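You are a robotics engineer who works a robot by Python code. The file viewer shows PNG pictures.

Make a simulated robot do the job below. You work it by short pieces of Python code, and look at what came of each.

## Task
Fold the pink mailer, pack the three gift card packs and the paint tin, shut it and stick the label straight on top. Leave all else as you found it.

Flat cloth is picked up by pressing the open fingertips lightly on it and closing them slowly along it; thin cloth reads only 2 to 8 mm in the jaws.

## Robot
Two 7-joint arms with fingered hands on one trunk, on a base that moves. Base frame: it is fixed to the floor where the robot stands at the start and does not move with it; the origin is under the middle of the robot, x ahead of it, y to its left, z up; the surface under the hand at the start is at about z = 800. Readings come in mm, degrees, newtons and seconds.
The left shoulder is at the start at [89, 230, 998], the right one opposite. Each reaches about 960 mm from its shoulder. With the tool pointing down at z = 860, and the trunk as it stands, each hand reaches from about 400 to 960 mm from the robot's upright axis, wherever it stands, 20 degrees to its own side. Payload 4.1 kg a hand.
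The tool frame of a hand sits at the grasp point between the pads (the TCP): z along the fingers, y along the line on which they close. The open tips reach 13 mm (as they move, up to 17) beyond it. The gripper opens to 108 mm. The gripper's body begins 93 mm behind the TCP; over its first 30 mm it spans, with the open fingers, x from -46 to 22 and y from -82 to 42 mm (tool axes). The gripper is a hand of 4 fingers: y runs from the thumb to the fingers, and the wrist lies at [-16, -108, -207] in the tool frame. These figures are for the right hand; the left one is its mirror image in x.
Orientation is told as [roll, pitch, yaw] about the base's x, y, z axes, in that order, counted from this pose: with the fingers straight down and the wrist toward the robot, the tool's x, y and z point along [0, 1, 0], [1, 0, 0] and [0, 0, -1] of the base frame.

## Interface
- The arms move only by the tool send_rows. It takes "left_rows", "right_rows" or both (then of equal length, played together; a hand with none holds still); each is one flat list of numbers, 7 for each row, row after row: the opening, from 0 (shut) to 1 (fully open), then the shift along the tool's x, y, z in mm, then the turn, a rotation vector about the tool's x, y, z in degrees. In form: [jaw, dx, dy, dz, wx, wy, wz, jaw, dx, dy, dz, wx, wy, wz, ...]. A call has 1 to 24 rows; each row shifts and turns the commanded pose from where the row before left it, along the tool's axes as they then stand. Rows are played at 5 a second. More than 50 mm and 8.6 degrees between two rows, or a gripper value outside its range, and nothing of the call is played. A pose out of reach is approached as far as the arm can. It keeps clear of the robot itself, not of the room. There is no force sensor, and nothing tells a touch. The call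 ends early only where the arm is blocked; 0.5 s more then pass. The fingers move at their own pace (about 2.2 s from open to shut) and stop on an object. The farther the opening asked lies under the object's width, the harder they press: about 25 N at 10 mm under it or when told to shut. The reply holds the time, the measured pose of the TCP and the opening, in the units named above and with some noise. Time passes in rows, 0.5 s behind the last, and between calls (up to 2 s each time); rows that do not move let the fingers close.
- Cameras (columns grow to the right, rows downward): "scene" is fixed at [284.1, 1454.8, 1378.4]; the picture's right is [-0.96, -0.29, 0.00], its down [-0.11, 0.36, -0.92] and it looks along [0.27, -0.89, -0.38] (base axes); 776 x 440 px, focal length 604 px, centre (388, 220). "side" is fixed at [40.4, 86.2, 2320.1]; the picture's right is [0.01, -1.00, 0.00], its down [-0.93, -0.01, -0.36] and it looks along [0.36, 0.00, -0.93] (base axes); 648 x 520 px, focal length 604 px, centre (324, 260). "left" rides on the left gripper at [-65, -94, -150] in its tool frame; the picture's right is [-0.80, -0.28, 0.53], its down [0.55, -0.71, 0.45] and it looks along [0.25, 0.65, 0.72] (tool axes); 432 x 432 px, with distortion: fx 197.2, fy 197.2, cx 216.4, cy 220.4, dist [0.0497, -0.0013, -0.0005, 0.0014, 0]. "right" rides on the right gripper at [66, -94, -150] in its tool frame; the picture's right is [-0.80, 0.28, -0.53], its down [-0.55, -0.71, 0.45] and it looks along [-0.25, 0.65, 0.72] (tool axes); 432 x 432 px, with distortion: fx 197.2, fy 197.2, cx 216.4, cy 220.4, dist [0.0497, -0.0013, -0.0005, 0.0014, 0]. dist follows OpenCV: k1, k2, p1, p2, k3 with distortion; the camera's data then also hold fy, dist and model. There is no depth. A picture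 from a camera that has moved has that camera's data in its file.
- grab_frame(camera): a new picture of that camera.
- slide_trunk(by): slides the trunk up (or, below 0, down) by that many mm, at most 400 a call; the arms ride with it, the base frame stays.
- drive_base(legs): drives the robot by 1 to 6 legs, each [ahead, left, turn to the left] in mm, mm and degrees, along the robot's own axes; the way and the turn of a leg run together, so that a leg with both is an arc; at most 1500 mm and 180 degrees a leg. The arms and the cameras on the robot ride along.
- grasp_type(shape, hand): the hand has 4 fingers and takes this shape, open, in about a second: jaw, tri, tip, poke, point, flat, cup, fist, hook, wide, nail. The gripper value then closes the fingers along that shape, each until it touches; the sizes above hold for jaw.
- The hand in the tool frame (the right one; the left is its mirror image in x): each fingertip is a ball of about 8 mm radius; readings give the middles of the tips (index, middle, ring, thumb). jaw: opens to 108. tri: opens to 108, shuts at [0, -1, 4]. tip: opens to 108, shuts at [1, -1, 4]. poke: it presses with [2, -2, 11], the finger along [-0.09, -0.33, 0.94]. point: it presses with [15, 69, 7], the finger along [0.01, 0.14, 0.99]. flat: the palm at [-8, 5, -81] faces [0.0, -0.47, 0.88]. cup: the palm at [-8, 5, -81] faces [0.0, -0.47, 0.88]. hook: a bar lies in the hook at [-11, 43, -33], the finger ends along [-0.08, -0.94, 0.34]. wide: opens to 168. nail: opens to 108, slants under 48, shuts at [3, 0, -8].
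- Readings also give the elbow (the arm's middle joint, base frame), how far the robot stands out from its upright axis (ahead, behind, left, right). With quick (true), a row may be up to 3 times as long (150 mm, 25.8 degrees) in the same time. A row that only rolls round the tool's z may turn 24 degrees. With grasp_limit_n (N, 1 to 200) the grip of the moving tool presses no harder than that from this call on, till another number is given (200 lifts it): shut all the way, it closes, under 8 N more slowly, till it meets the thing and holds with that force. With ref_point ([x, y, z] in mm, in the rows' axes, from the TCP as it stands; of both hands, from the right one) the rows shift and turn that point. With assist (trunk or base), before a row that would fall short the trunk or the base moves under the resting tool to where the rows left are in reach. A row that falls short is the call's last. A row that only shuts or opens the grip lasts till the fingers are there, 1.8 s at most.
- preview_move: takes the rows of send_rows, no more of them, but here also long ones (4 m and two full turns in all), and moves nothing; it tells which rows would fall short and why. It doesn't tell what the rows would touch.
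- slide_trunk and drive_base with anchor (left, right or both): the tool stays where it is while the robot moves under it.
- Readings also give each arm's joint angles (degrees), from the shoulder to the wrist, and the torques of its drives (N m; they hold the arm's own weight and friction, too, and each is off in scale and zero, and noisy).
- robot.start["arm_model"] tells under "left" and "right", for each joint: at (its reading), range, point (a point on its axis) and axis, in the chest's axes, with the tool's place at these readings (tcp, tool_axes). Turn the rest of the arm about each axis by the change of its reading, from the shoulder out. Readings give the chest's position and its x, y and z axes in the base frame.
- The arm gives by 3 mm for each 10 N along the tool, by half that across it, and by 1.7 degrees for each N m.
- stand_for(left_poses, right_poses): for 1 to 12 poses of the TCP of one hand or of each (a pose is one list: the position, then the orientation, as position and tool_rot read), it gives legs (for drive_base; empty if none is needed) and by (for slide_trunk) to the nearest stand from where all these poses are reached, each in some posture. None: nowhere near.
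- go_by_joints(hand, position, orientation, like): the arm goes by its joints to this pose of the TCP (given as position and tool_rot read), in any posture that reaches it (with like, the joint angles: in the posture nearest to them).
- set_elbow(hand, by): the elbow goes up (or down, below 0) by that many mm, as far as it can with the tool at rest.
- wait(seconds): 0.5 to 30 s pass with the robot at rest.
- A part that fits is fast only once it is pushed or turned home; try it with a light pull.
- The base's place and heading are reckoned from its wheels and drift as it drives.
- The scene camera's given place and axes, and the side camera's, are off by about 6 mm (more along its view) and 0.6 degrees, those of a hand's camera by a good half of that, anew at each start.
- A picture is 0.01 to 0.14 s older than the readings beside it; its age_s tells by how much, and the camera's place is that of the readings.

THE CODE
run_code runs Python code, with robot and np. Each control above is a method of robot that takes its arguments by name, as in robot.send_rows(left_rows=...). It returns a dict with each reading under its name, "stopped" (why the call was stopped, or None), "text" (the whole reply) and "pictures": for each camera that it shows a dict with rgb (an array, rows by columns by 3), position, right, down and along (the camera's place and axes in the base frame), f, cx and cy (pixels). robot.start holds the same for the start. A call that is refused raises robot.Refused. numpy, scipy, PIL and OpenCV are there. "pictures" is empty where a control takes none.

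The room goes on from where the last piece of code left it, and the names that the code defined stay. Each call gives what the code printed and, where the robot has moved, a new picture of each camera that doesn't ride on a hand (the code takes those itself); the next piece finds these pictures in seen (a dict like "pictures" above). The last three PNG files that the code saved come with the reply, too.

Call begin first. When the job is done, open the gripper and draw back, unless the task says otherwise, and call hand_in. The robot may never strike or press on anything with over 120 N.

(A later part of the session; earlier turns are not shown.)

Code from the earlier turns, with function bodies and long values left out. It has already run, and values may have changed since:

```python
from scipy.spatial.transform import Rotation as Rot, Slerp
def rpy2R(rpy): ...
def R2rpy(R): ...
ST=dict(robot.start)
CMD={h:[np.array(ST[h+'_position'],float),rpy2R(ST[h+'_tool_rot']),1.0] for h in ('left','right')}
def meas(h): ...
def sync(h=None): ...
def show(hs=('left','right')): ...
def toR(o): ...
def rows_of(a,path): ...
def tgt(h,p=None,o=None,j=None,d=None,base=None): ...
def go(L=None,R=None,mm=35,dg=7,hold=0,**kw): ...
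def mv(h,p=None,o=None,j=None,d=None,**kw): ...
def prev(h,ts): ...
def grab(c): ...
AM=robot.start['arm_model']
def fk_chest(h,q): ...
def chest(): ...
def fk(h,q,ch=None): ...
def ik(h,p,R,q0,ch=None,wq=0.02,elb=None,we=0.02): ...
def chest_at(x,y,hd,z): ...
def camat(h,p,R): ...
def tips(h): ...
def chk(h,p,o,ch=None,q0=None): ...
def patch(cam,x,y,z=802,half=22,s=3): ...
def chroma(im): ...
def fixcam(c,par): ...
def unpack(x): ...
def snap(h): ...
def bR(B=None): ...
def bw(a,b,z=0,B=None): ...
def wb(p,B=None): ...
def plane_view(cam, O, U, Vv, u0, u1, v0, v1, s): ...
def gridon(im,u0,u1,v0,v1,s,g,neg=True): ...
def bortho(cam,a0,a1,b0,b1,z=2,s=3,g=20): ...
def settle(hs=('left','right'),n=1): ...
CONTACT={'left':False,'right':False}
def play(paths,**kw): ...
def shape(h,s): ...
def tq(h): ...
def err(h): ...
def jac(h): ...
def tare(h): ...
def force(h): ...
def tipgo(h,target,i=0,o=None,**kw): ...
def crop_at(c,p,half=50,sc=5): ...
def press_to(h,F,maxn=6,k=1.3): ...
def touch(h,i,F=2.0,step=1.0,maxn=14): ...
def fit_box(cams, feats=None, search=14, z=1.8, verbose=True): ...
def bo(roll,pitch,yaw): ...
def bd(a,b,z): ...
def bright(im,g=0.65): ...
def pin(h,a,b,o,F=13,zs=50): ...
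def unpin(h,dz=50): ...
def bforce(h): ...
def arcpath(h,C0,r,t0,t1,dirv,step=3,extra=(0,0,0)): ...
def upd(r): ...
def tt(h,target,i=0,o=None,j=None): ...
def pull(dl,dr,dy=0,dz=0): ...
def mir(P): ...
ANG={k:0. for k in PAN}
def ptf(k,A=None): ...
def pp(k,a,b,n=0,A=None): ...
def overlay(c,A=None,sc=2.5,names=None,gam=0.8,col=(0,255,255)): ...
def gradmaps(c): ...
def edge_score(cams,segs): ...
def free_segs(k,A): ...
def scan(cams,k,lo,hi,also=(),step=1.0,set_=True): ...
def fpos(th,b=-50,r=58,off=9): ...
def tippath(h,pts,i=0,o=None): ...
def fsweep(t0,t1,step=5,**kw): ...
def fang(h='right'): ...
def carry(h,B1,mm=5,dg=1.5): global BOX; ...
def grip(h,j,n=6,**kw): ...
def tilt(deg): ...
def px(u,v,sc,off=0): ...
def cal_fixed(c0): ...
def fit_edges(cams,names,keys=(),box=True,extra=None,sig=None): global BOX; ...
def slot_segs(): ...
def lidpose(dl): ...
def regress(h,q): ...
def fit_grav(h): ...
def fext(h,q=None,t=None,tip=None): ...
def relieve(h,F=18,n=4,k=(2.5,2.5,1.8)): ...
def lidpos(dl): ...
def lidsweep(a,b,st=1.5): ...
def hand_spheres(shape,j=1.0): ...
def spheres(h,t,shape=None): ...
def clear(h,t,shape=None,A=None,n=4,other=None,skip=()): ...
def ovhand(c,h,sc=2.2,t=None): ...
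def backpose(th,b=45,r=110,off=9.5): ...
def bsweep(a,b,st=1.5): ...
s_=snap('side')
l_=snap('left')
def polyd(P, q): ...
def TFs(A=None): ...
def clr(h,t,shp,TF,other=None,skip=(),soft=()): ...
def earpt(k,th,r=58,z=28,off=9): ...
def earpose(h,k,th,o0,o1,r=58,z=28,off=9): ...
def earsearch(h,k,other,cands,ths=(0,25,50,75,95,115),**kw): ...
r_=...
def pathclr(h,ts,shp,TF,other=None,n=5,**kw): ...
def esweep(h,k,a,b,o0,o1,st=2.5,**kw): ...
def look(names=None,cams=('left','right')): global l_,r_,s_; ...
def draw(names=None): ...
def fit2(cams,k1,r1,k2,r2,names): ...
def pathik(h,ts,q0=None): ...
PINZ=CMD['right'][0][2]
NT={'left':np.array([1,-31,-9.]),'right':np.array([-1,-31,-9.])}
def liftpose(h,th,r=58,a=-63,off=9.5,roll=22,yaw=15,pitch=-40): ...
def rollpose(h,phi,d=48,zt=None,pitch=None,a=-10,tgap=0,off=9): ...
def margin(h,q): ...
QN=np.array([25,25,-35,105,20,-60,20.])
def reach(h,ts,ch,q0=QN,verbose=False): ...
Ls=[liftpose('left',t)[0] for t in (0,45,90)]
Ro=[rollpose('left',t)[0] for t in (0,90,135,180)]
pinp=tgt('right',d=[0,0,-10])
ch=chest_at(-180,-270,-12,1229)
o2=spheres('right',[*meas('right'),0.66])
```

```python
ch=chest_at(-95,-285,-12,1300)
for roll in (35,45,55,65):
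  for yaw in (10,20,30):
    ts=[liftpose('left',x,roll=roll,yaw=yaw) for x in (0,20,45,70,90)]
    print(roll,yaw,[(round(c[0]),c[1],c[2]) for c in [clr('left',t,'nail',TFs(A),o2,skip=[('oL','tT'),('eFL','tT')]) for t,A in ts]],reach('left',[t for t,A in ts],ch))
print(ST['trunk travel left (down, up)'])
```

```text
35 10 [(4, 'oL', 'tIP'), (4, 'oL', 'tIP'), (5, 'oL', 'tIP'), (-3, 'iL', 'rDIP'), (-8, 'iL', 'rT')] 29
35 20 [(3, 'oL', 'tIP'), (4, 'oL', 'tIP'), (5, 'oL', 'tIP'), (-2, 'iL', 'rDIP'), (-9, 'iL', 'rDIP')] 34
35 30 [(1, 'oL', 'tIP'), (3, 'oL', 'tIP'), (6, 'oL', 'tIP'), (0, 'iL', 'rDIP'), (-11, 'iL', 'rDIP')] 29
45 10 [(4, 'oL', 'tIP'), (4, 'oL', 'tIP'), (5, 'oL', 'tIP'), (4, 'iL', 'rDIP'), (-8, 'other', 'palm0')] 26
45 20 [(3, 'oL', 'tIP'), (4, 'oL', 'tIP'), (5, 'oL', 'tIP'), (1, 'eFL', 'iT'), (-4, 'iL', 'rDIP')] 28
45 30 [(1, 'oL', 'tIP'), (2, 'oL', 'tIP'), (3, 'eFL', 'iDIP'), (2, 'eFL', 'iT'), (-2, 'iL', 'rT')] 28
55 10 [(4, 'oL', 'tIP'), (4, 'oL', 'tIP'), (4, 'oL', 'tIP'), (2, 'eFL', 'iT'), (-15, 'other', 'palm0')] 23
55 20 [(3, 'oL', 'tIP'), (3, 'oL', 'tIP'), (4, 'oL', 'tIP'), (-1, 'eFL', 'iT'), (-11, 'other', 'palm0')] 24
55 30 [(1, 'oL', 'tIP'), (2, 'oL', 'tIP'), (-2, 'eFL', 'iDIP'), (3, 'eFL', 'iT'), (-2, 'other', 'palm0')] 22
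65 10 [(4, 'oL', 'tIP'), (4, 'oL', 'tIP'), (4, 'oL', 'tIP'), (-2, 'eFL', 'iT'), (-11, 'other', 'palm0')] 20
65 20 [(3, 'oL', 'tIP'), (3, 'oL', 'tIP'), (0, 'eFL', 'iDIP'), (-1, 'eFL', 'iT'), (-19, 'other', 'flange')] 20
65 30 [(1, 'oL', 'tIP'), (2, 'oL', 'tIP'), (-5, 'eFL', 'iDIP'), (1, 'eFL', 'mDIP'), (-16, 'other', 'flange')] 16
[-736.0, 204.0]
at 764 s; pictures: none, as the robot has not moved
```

```python
LK=dict(r=135,a=-58,roll=25,yaw=22)
ts=[liftpose('left',x,**LK) for x in (0,10,20,30,45,70,90)]
print([(round(c[0]),c[1],c[2]) for c in [clr('left',t,'nail',TFs(A),o2,skip=[('iL','tT')]) for t,A in ts]],reach('left',[t for t,A in ts],ch,verbose=True))
CONTACT['right']=False; CONTACT['left']=False
mv('left',d=[30,30,60])
tR=[x.copy() if hasattr(x,'copy') else x for x in CMD['right']]
upd(robot.slide_trunk(by=70,anchor='right')); sync('left'); show()
```

```text
[(4, 'iL', 'tIP'), (5, 'iL', 'tIP'), (6, 'iL', 'tIP'), (6, 'iL', 'tIP'), (8, 'iL', 'tIP'), (10, 'iL', 'tIP'), (11, 'iL', 'tIP')] (18, [([-3, 43, -62, 104, -75, -50, 112], [73, 175, 1002]), ([-2, 44, -62, 109, -70, -52, 103], [75, 178, 1005]), ([-1, 44, -63, 114, -64, -55, 94], [80, 177, 1005]), ([0, 43, -64, 119, -59, -59, 85], [89, 170, 1001]), ([3, 40, -66, 124, -53, -66, 73], [106, 147, 989]), ([10, 30, -69, 126, -47, -79, 56], [139, 80, 962]), ([15, 21, -70, 122, -45, -86, 47], [160, 15, 948])])
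left [356.0, -211.0, 948.9] [-4.8, -40.6, -27.4] w 0.0 err [0. 0. 0.] elb [34.6, 227.0, 1049.3] q [-12.9, 50.9, -25.3, 143.8, 164.0, 37.8, -122.4]
right [364.3, -471.3, 819.3] [0.3, -8.0, 1.1] w 73.6 err [-0.   0.1  0.3] elb [-41.0, -683.3, 946.1] q [6.7, 25.2, -51.8, 117.0, -12.1, -68.5, 49.7]
t 766.0 stopped None base [-95.6, -284.6, -12.1] chest [-94.0, -284.7, 1299.4] out [562.0, 289.0, 608.0, 455.0]
at 766 s; pictures: scene, side
```

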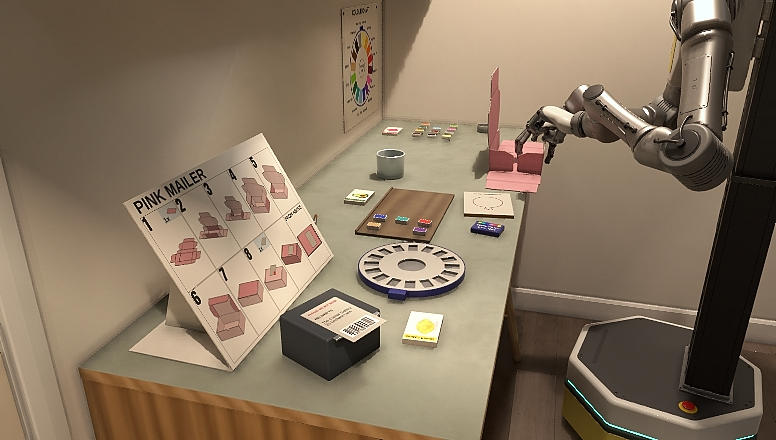

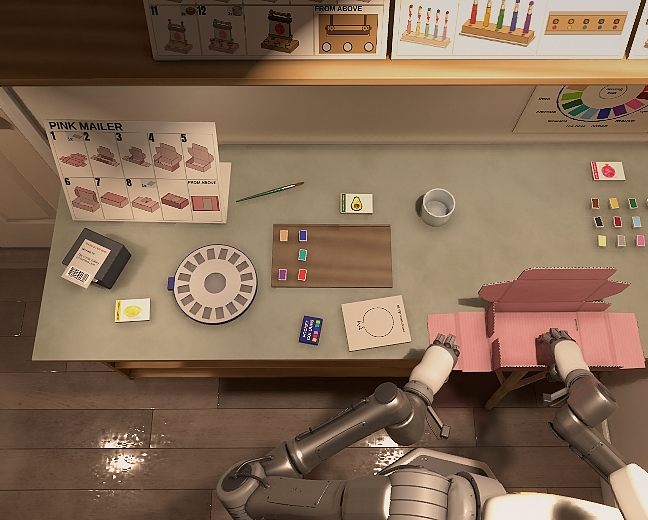

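```python
ok=mv('left',[480,-120,1000],[-15,-35,-45]); show()
ok=mv('left',[500,30,1030],[0,-20,-20]); show()
print(chk('left',[500,30,1030],[0,-20,-20],q0=QN))
```

```text
left [479.1, -117.1, 1003.5] [-15.0, -35.1, -44.9] w 0.0 err [-0.9  2.9  3.5] elb [169.4, 288.4, 1261.1] q [15.5, 85.3, -36.5, 123.0, 152.8, -3.7, -66.8]
right [363.7, -471.9, 819.3] [0.5, -8.0, 0.9] w 73.6 err [-0.6 -0.5  0.3] elb [-40.4, -680.8, 945.5] q [6.5, 25.2, -51.7, 117.1, -12.2, -68.4, 49.7]
t 767.7 stopped None base [-95.6, -284.6, -12.1] chest [-94.5, -284.7, 1297.6] out [570.0, 289.0, 689.0, 456.0]
left [498.5, 14.7, 1023.2] [-1.8, -21.3, -22.6] w 0.0 err [ -1.5 -15.3  -6.8] elb [194.1, 252.5, 1445.1] q [112.9, 98.2, -146.2, 130.1, 164.8, 27.5, -60.1]
right [364.0, -471.7, 819.4] [0.3, -8.0, 1.0] w 73.6 err [-0.3 -0.3  0.4] elb [-44.6, -682.9, 945.9] q [6.6, 25.2, -51.7, 117.1, -12.2, -68.5, 49.7]
t 770.4 stopped None base [-95.6, -284.6, -12.1] chest [-93.9, -284.2, 1298.0] out [563.0, 289.0, 672.0, 455.0]
(array([ -8.,  46.,   9., 134.,  38., -63.,  18.]), np.float64(0.0), array([  59.,  213., 1032.]))
at 770 s; pictures: scene, side
```

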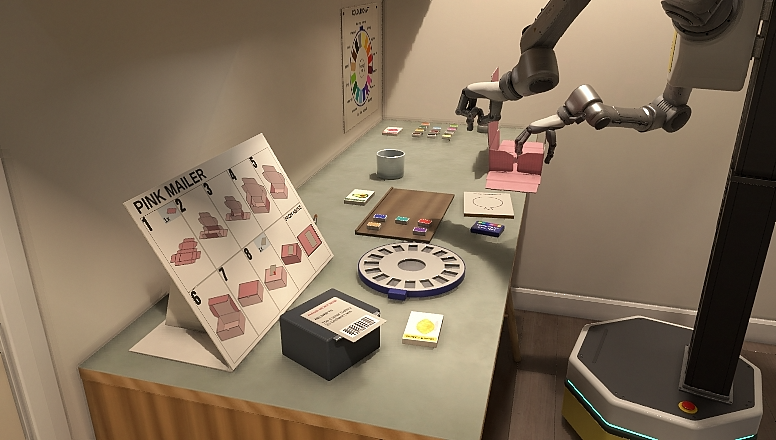

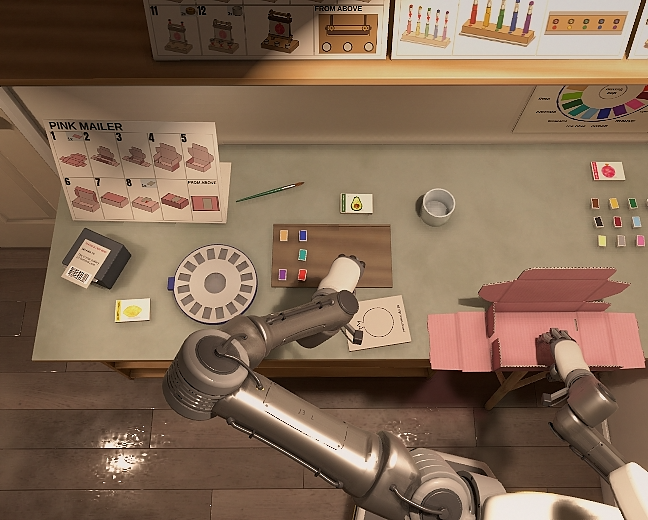

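```python
def gj(h,p,o,q0=QN):
    q,e,el=chk(h,p,o,q0=q0); print(q,e,el)
    assert e<1
    upd(robot.go_by_joints(hand=h,position=[float(x) for x in p],orientation=[float(x) for x in (R2rpy(toR(o)))],like=[float(x) for x in q])); j=CMD[h][2]; sync(h); CMD[h][2]=j
gj('left',[520,40,1030],[0,-25,-15],q0=[5,30,-20,115,0,-60,30]); show()
```

```text
[-10.  49.   5. 131.  28. -53.  28.] 0.0 [  53.  230. 1049.]
left [520.7, 41.1, 1029.2] [-0.2, -25.1, -14.9] w 0.0 err [0. 0. 0.] elb [50.0, 229.1, 1054.6] q [-11.1, 49.6, 5.2, 131.4, 28.3, -52.5, 28.0]
right [364.2, -471.8, 819.3] [0.3, -8.0, 1.0] w 73.6 err [-0.1 -0.4  0.3] elb [-44.8, -684.7, 948.7] q [6.7, 25.3, -51.8, 116.9, -12.2, -68.3, 49.8]
t 774.8 stopped None base [-95.6, -284.6, -12.1] chest [-93.5, -283.6, 1300.0] out [566.0, 289.0, 618.0, 456.0]
at 775 s; pictures: scene, side
```

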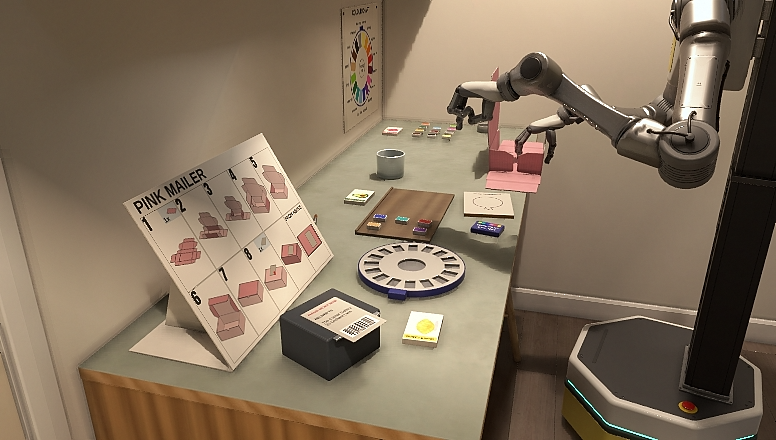

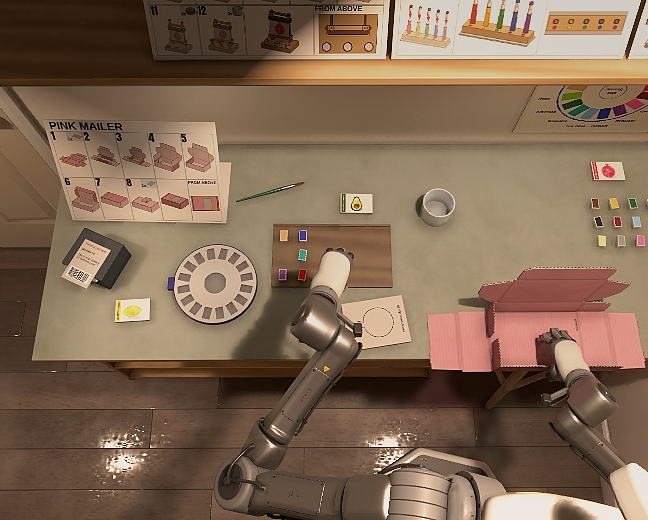

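```python
shape('left','nail'); grip('left',0.42)
mv('right',d=bd(2.5,0,-8),mm=4); mv('right',d=[0,0,0]); CONTACT['right']=True
mv('right',d=[0,0,PINZ+1-CMD['right'][0][2]],mm=2)
print([np.round(wb(p),1) for p in tips('right')], fext('right',tip=1))
L0=liftpose('left',0,**LK)[0]
ta=tgt('left',base=L0,d=bd(-48,0,70)); tb=tgt('left',base=L0,d=bd(-42,0,-12)); tc=tgt('left',base=L0,d=bd(0,0,-12))
print(pathclr('left',[CMD['left'],ta,tb,tc],'nail',TFs(),o2))
go(L=ta); show(); go(L=tb,mm=20); go(L=tb); show(); print([np.round(wb(p),1) for p in tips('left')])
look()
```

```text
[array([  1.4, -10.5,  11.4]), array([  0.2, -28.1,  11.4]), array([ -0.3, -45.2,  15. ]), array([-86.4, -21.8,  -2.1])] [-1.5 -4.4 18.5]
[(60, 'iL', 'tT'), (8, 'iL', 'iT'), (5, 'table', 'tT')]
left [324.8, -213.1, 875.4] [0.3, -40.0, -20.5] w 46.3 err [ 0.1 -0.1  1. ] elb [-198.6, -45.0, 979.4] q [-38.5, 1.3, -26.3, 125.3, -25.0, -13.3, 14.1]
right [366.0, -472.2, 807.1] [0.0, -9.9, 0.9] w 73.3 err [-0.8 -0.9  7.1] elb [-46.7, -678.9, 944.9] q [5.6, 24.5, -51.9, 114.3, -15.3, -64.7, 50.7]
t 784.5 stopped None base [-95.6, -284.6, -12.1] chest [-98.2, -286.5, 1299.1] out [563.0, 289.0, 307.0, 452.0]
left [330.3, -213.0, 791.2] [0.1, -39.8, -20.2] w 46.3 err [-0.3 -0.2 -1.2] elb [-184.0, -65.6, 968.5] q [-36.3, -2.2, -20.9, 110.3, -22.5, -0.8, 11.9]
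right [366.4, -472.7, 807.0] [0.0, -9.9, 0.9] w 73.4 err [-0.4 -1.4  7. ] elb [-50.9, -675.3, 941.5] q [5.7, 24.5, -51.8, 114.2, -15.3, -64.7, 50.7]
t 786.7 stopped None base [-95.6, -284.6, -12.1] chest [-98.1, -286.9, 1299.1] out [563.0, 289.0, 310.0, 453.0]
[array([-57. , 234.7,  16.9]), array([-101.7,  264.1,   27.1]), array([-105.4,  283.3,   31.4]), array([-100. ,  254.1,  -21.5])]
at 787 s; pictures: scene, side, a.png, b.png
```

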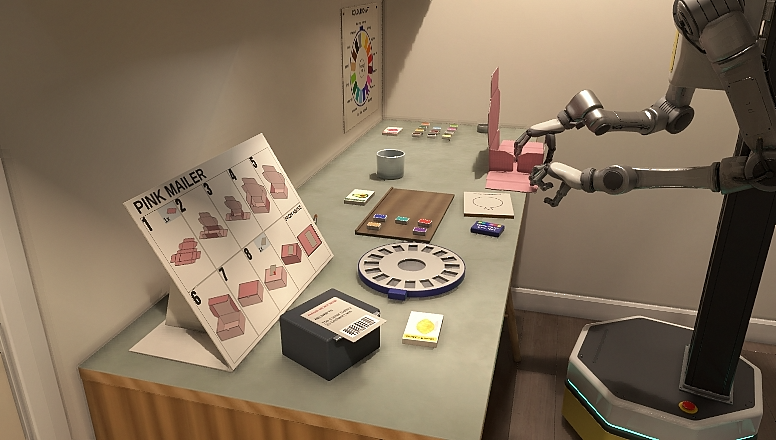

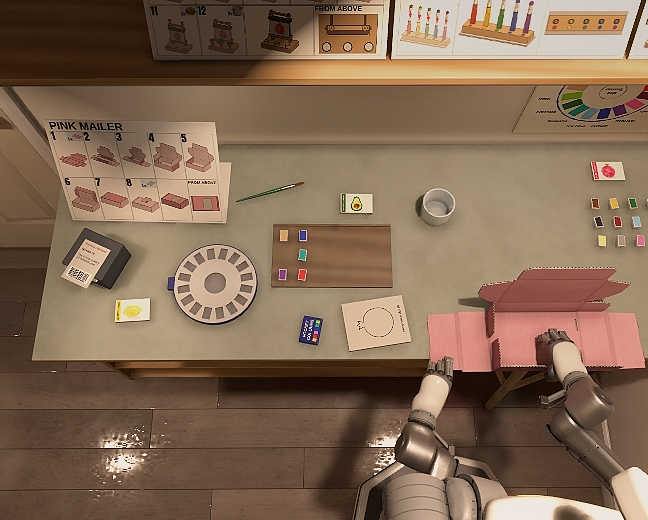

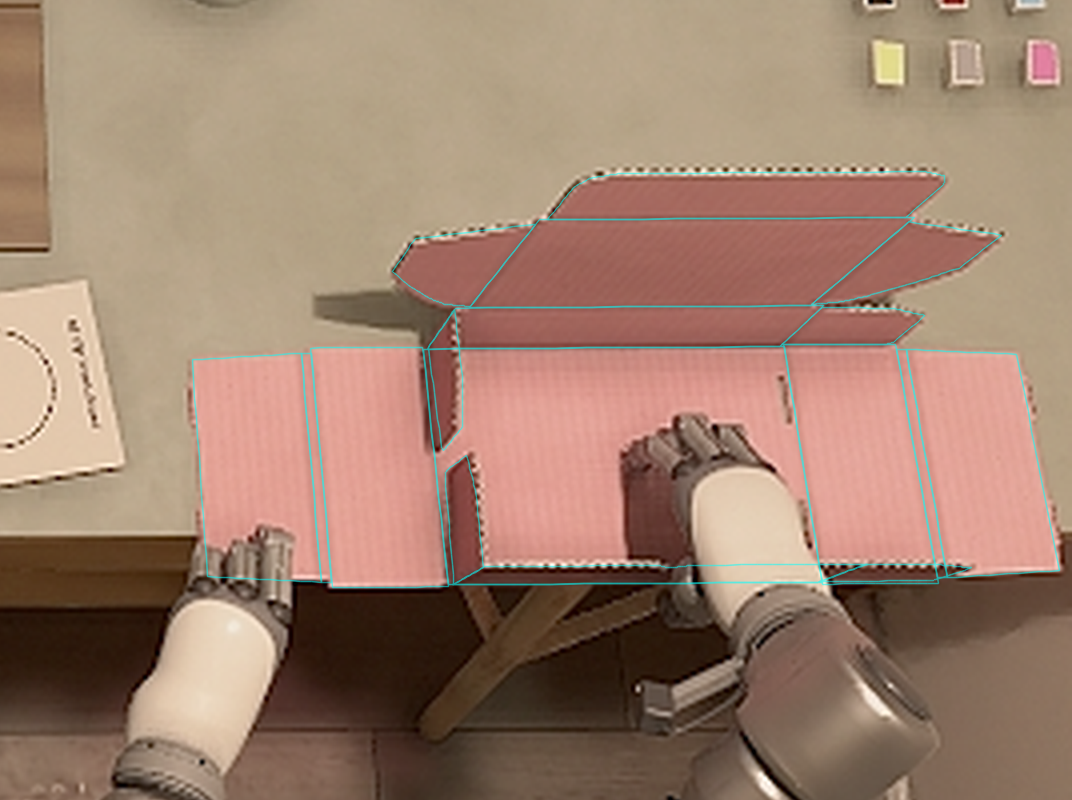

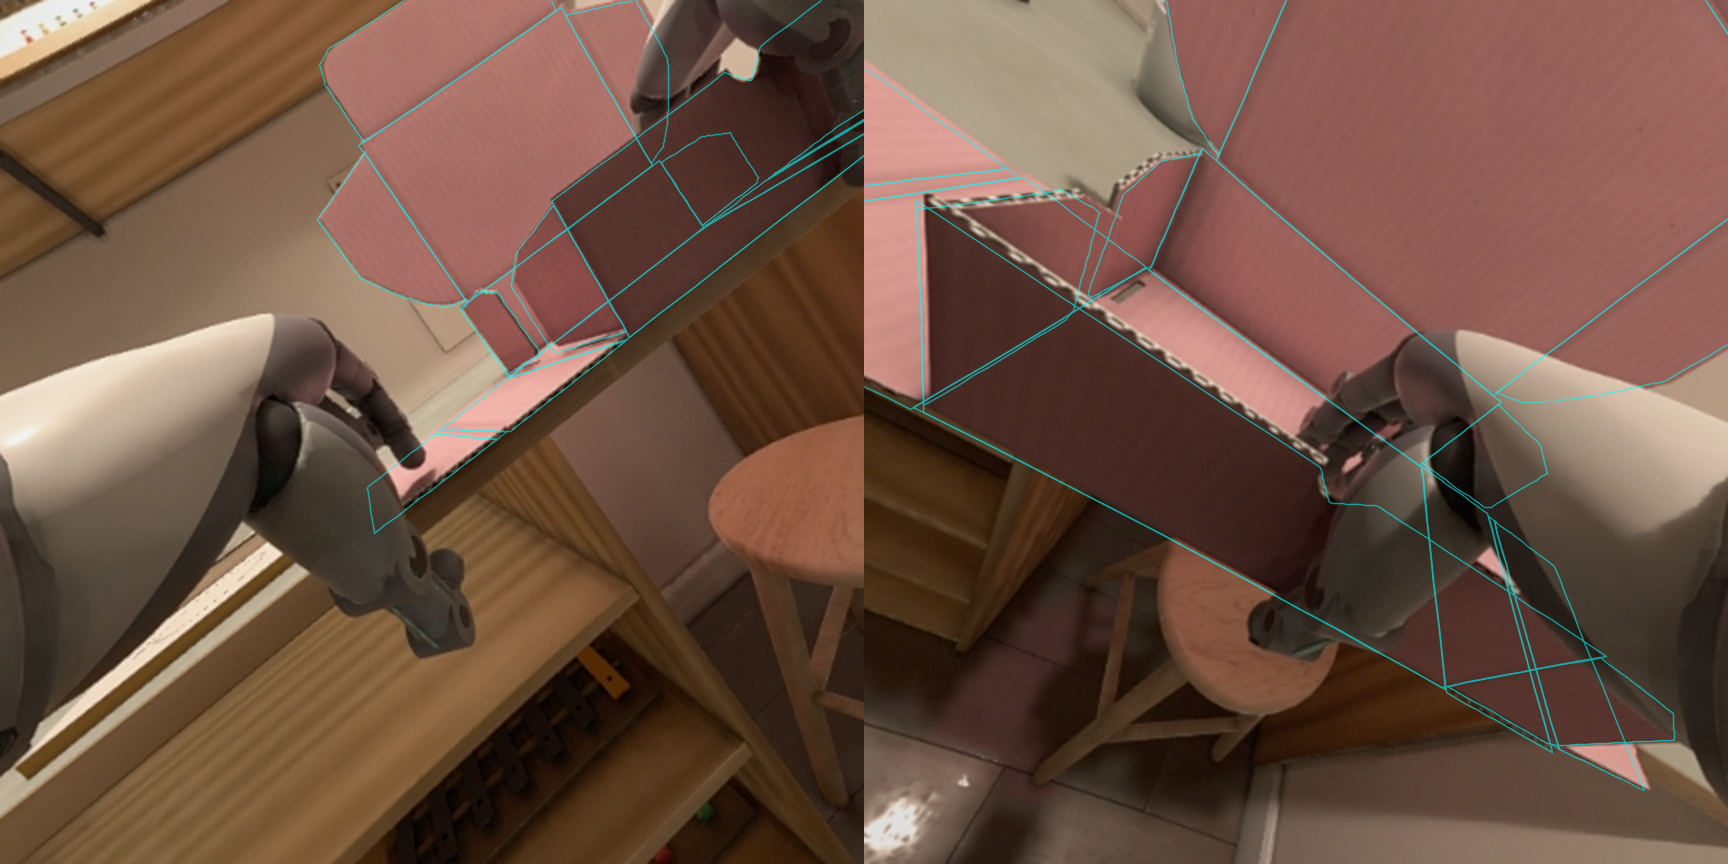

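```python
go(L=tc,mm=8); go(L=L0,mm=4)
def lsweep(h,a,b,st=1.5,**kw):
    n=int(np.ceil(abs(b-a)/st)); return play({h:[liftpose(h,t,**kw)[0] for t in np.linspace(a,b,n+1)[1:]]})
lsweep('left',0,45,**LK); show(); print(fext('left',tip=3))
ANG['oL']=41; look()
fit2([s_,l_,r_],'oL',np.arange(28,50),'iL',np.arange(0,24,2),('oL','sL','iL')); draw()
```

```text
Traceback (most recent call last):
  File "code97", line 5, in <module>
    lsweep('left',0,45,**LK); show(); print(fext('left',tip=3))
    ~~~~~~^^^^^^^^^^^^^^^^^^
TypeError: lsweep() got multiple values for argument 'a'
at 789 s; pictures: scene, side
```

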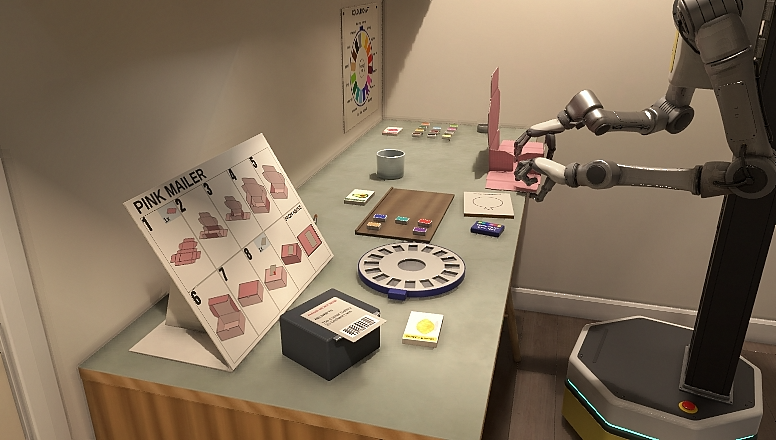

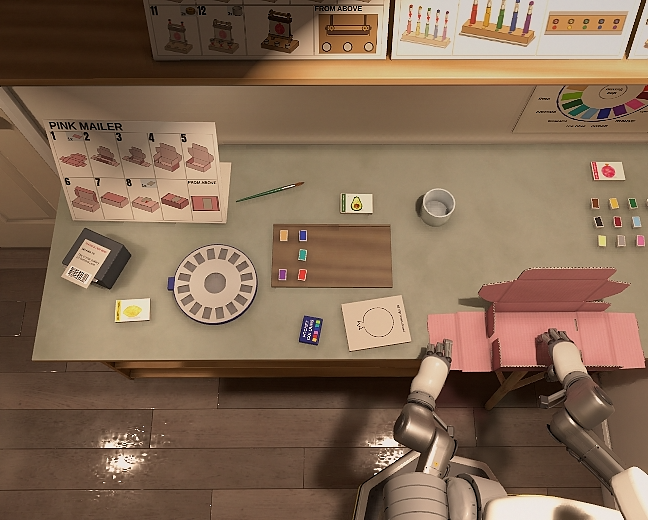

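```python
def lsweep(h,t0,t1,st=1.5,**kw):
    n=int(np.ceil(abs(t1-t0)/st)); return play({h:[liftpose(h,t,**kw)[0] for t in np.linspace(t0,t1,n+1)[1:]]})
lsweep('left',0,45,**LK); show(); print(fext('left',tip=3))
ANG['oL']=41; look()
fit2([s_,l_,r_],'oL',np.arange(28,50),'iL',np.arange(0,24,2),('oL','sL','iL')); draw()
```

```text
left [372.2, -245.9, 898.7] [13.8, -34.2, -29.0] w 46.1 err [-1.4  1.1 -1.1] elb [-124.6, -45.4, 940.8] q [-26.0, 2.4, -32.0, 124.8, -37.7, -32.8, 16.9]
right [367.0, -471.2, 807.8] [0.0, -9.9, 0.9] w 72.8 err [0.2 0.1 7.8] elb [-47.5, -679.0, 941.8] q [5.7, 24.5, -51.9, 114.2, -15.3, -64.6, 50.7]
t 796.4 stopped None base [-95.6, -284.6, -12.1] chest [-96.7, -285.6, 1298.2] out [564.0, 289.0, 305.0, 452.0]
[-2.4  2.3 -0.7]
oL iL [(np.float64(3.49), 41.0, 8.0), (np.float64(3.37), 40.0, 10.0), (np.float64(3.29), 42.0, 6.0), (np.float64(3.26), 41.0, 10.0)]
at 796 s; pictures: scene, side, a.png, b.png
```

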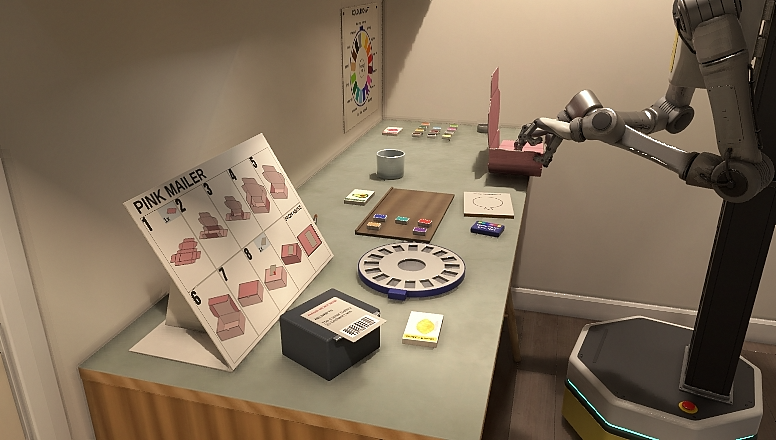

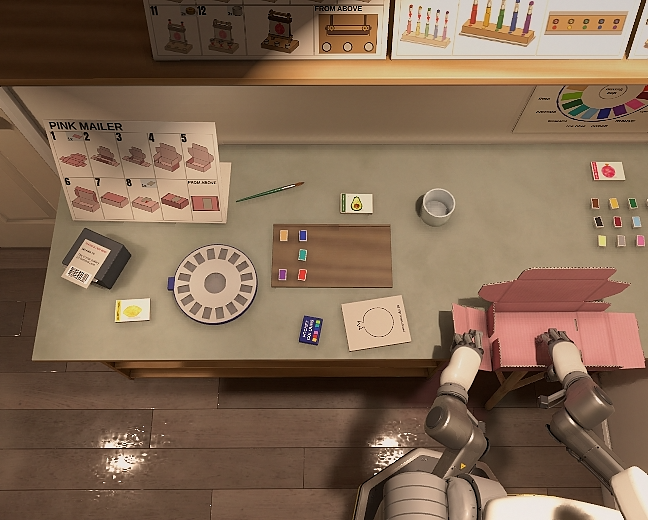

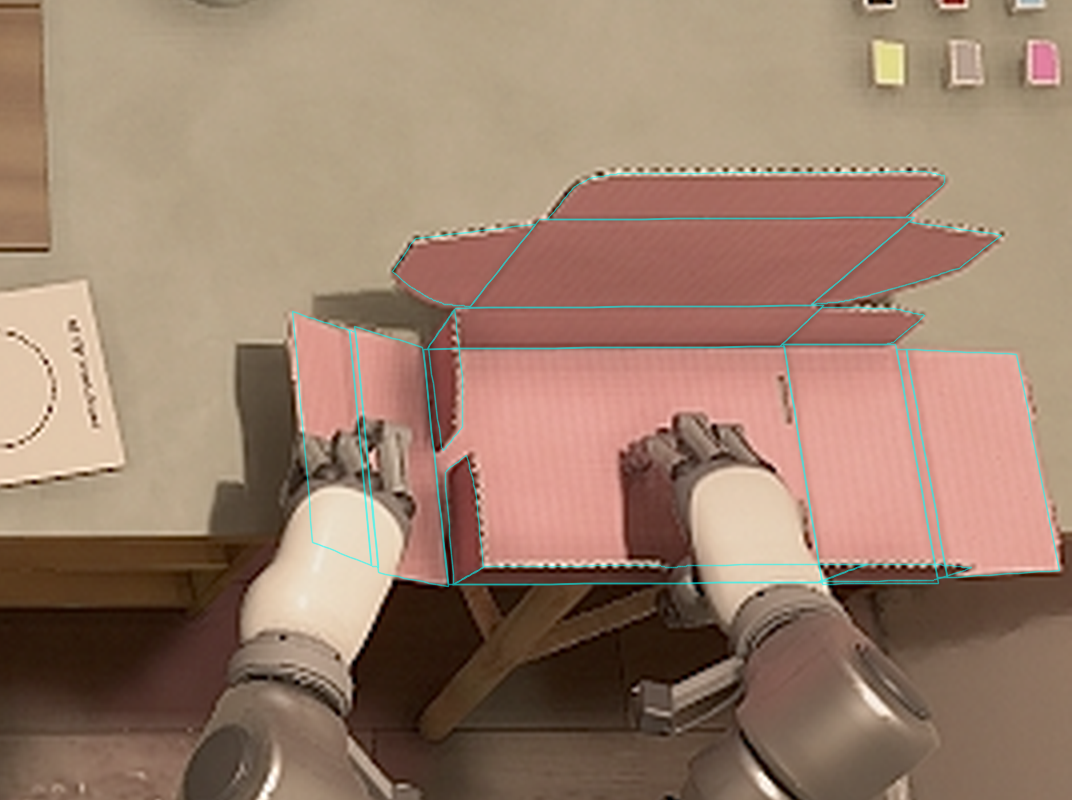

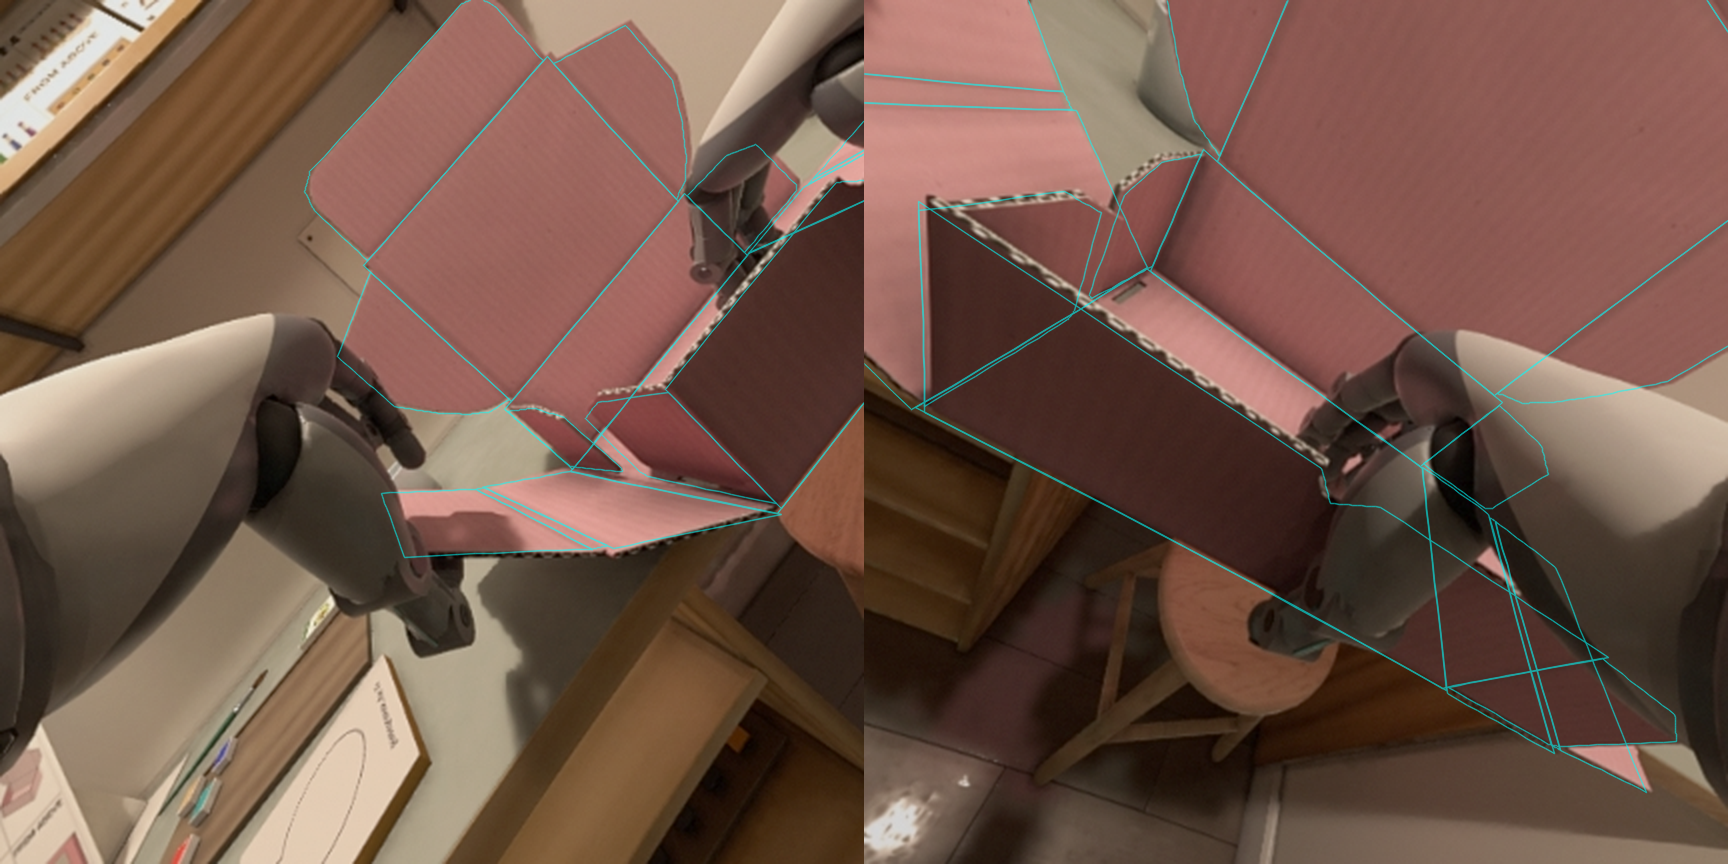

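```python
o2=spheres('right',[*meas('right'),0.66])
for th in (80,90,100):
    t,A=liftpose('left',th,**LK); S1=spheres('left',t,'nail')
    print(th,min((round(np.linalg.norm(p-p2)-r-r2),n,n2) for n,p,r in S1 for n2,p2,r2 in o2))
lsweep('left',45,97,**LK); show(); print(fext('left',tip=3))
ANG['oL']=89; look()
fit2([s_,l_,r_],'oL',np.arange(82,96),'iL',np.arange(0,30,2),('oL','sL','iL')); draw()
```

```text
80 (58, 'cam', 'cam')
90 (44, 'cam', 'cam')
100 (26, 'cam', 'wrist')
left [377.6, -357.6, 945.8] [25.9, -27.5, -35.0] w 45.1 err [0.9 0.4 3. ] elb [84.0, -27.3, 920.5] q [5.3, 11.6, -60.2, 119.6, -49.5, -76.3, 35.7]
right [367.2, -471.2, 808.0] [0.1, -9.9, 0.9] w 73.2 err [0.4 0.1 8. ] elb [-47.5, -679.0, 941.8] q [5.7, 24.5, -51.9, 114.3, -15.3, -64.6, 50.7]
t 805.1 stopped None base [-95.6, -284.6, -12.1] chest [-96.3, -285.8, 1298.0] out [564.0, 289.0, 366.0, 452.0]
[-0.   2.3  0.1]
oL iL [(np.float64(5.7), 91.0, 10.0), (np.float64(5.7), 90.0, 16.0), (np.float64(5.65), 90.0, 12.0), (np.float64(5.61), 91.0, 14.0)]
at 805 s; pictures: scene, side, a.png, b.png
```

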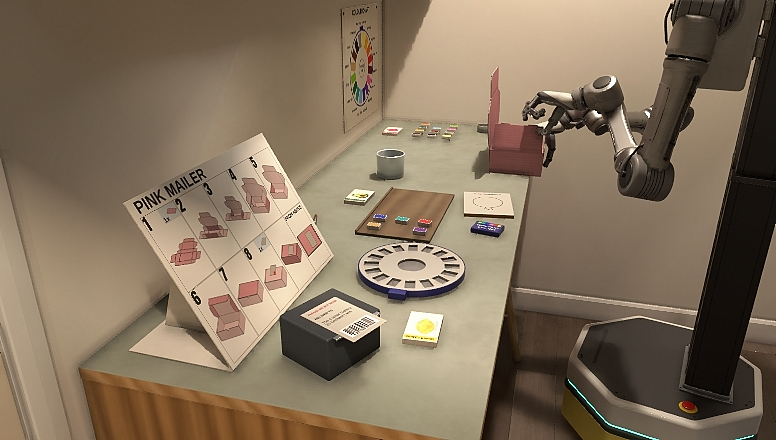

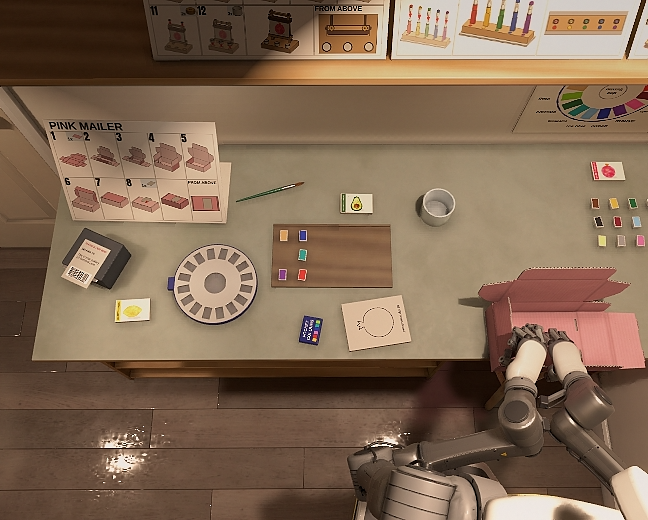

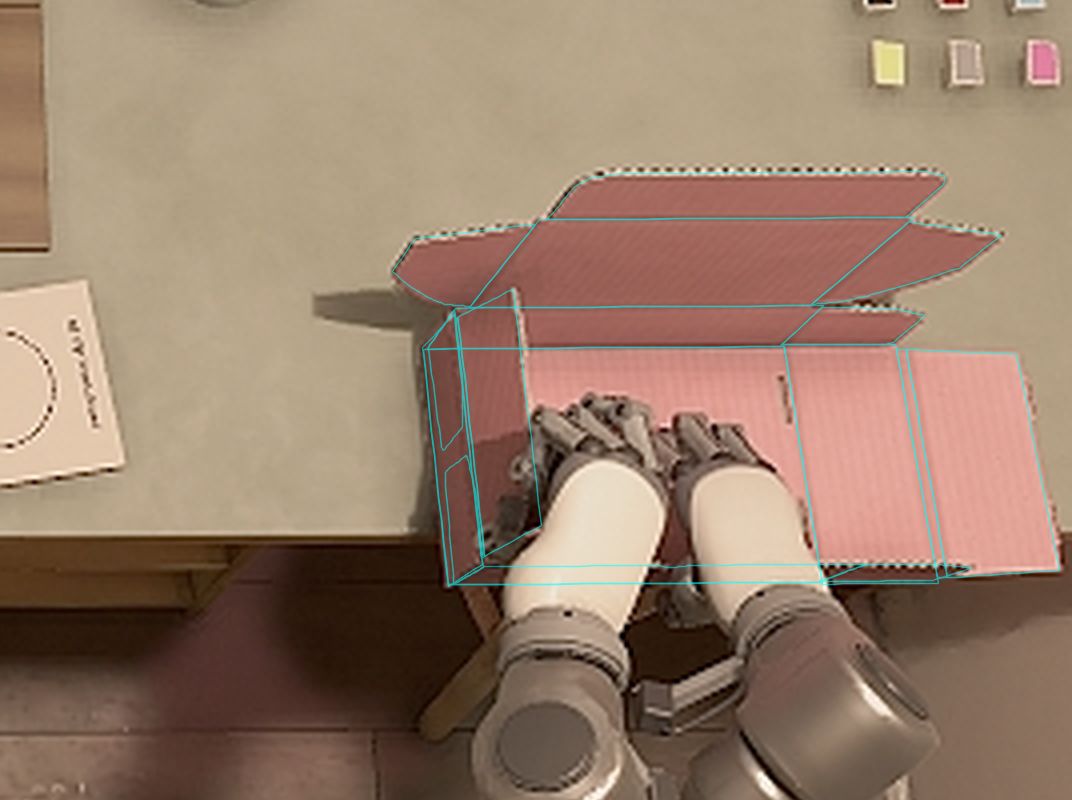

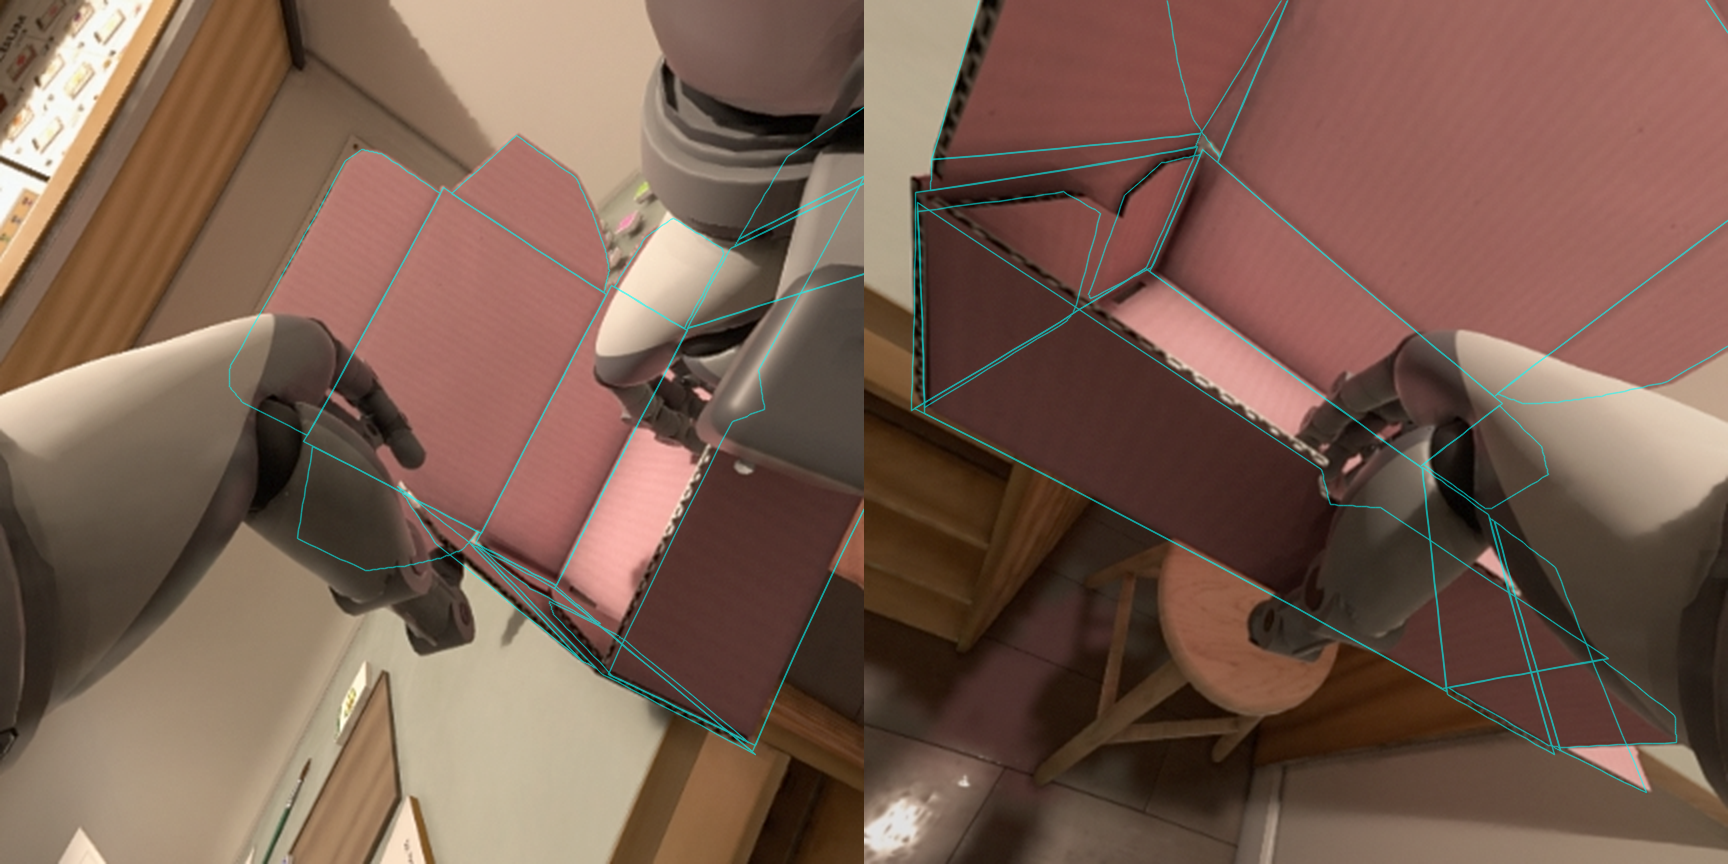

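```python
upd(robot.wait(seconds=25))
lsweep('left',97,52,st=3,**LK)
mv('left',d=bd(-50,10,0),mm=15); show()
ANG['oL']=63;ANG['iL']=0; look()
fit2([s_,l_,r_],'oL',np.arange(54,76),'iL',np.arange(-4,12,2),('oL','sL','iL')); draw()
```

```text
left [323.1, -248.4, 913.3] [16.0, -33.7, -30.1] w 46.3 err [-0.6  1.9  2.2] elb [-14.1, 110.7, 960.9] q [-12.9, 30.0, -56.2, 127.9, -59.1, -57.6, 56.9]
right [367.1, -471.4, 808.1] [0.0, -9.9, 0.9] w 73.0 err [ 0.3 -0.1  8.1] elb [-50.4, -680.1, 943.7] q [5.6, 24.5, -51.9, 114.0, -15.4, -64.5, 50.7]
t 835.5 stopped None base [-95.6, -284.6, -12.1] chest [-97.7, -285.6, 1299.3] out [563.0, 289.0, 486.0, 452.0]
oL iL [(np.float64(4.85), 59.0, -4.0), (np.float64(4.82), 58.0, -2.0), (np.float64(4.78), 59.0, -2.0), (np.float64(4.71), 57.0, 0.0)]
at 836 s; pictures: scene, side, a.png, b.png
```

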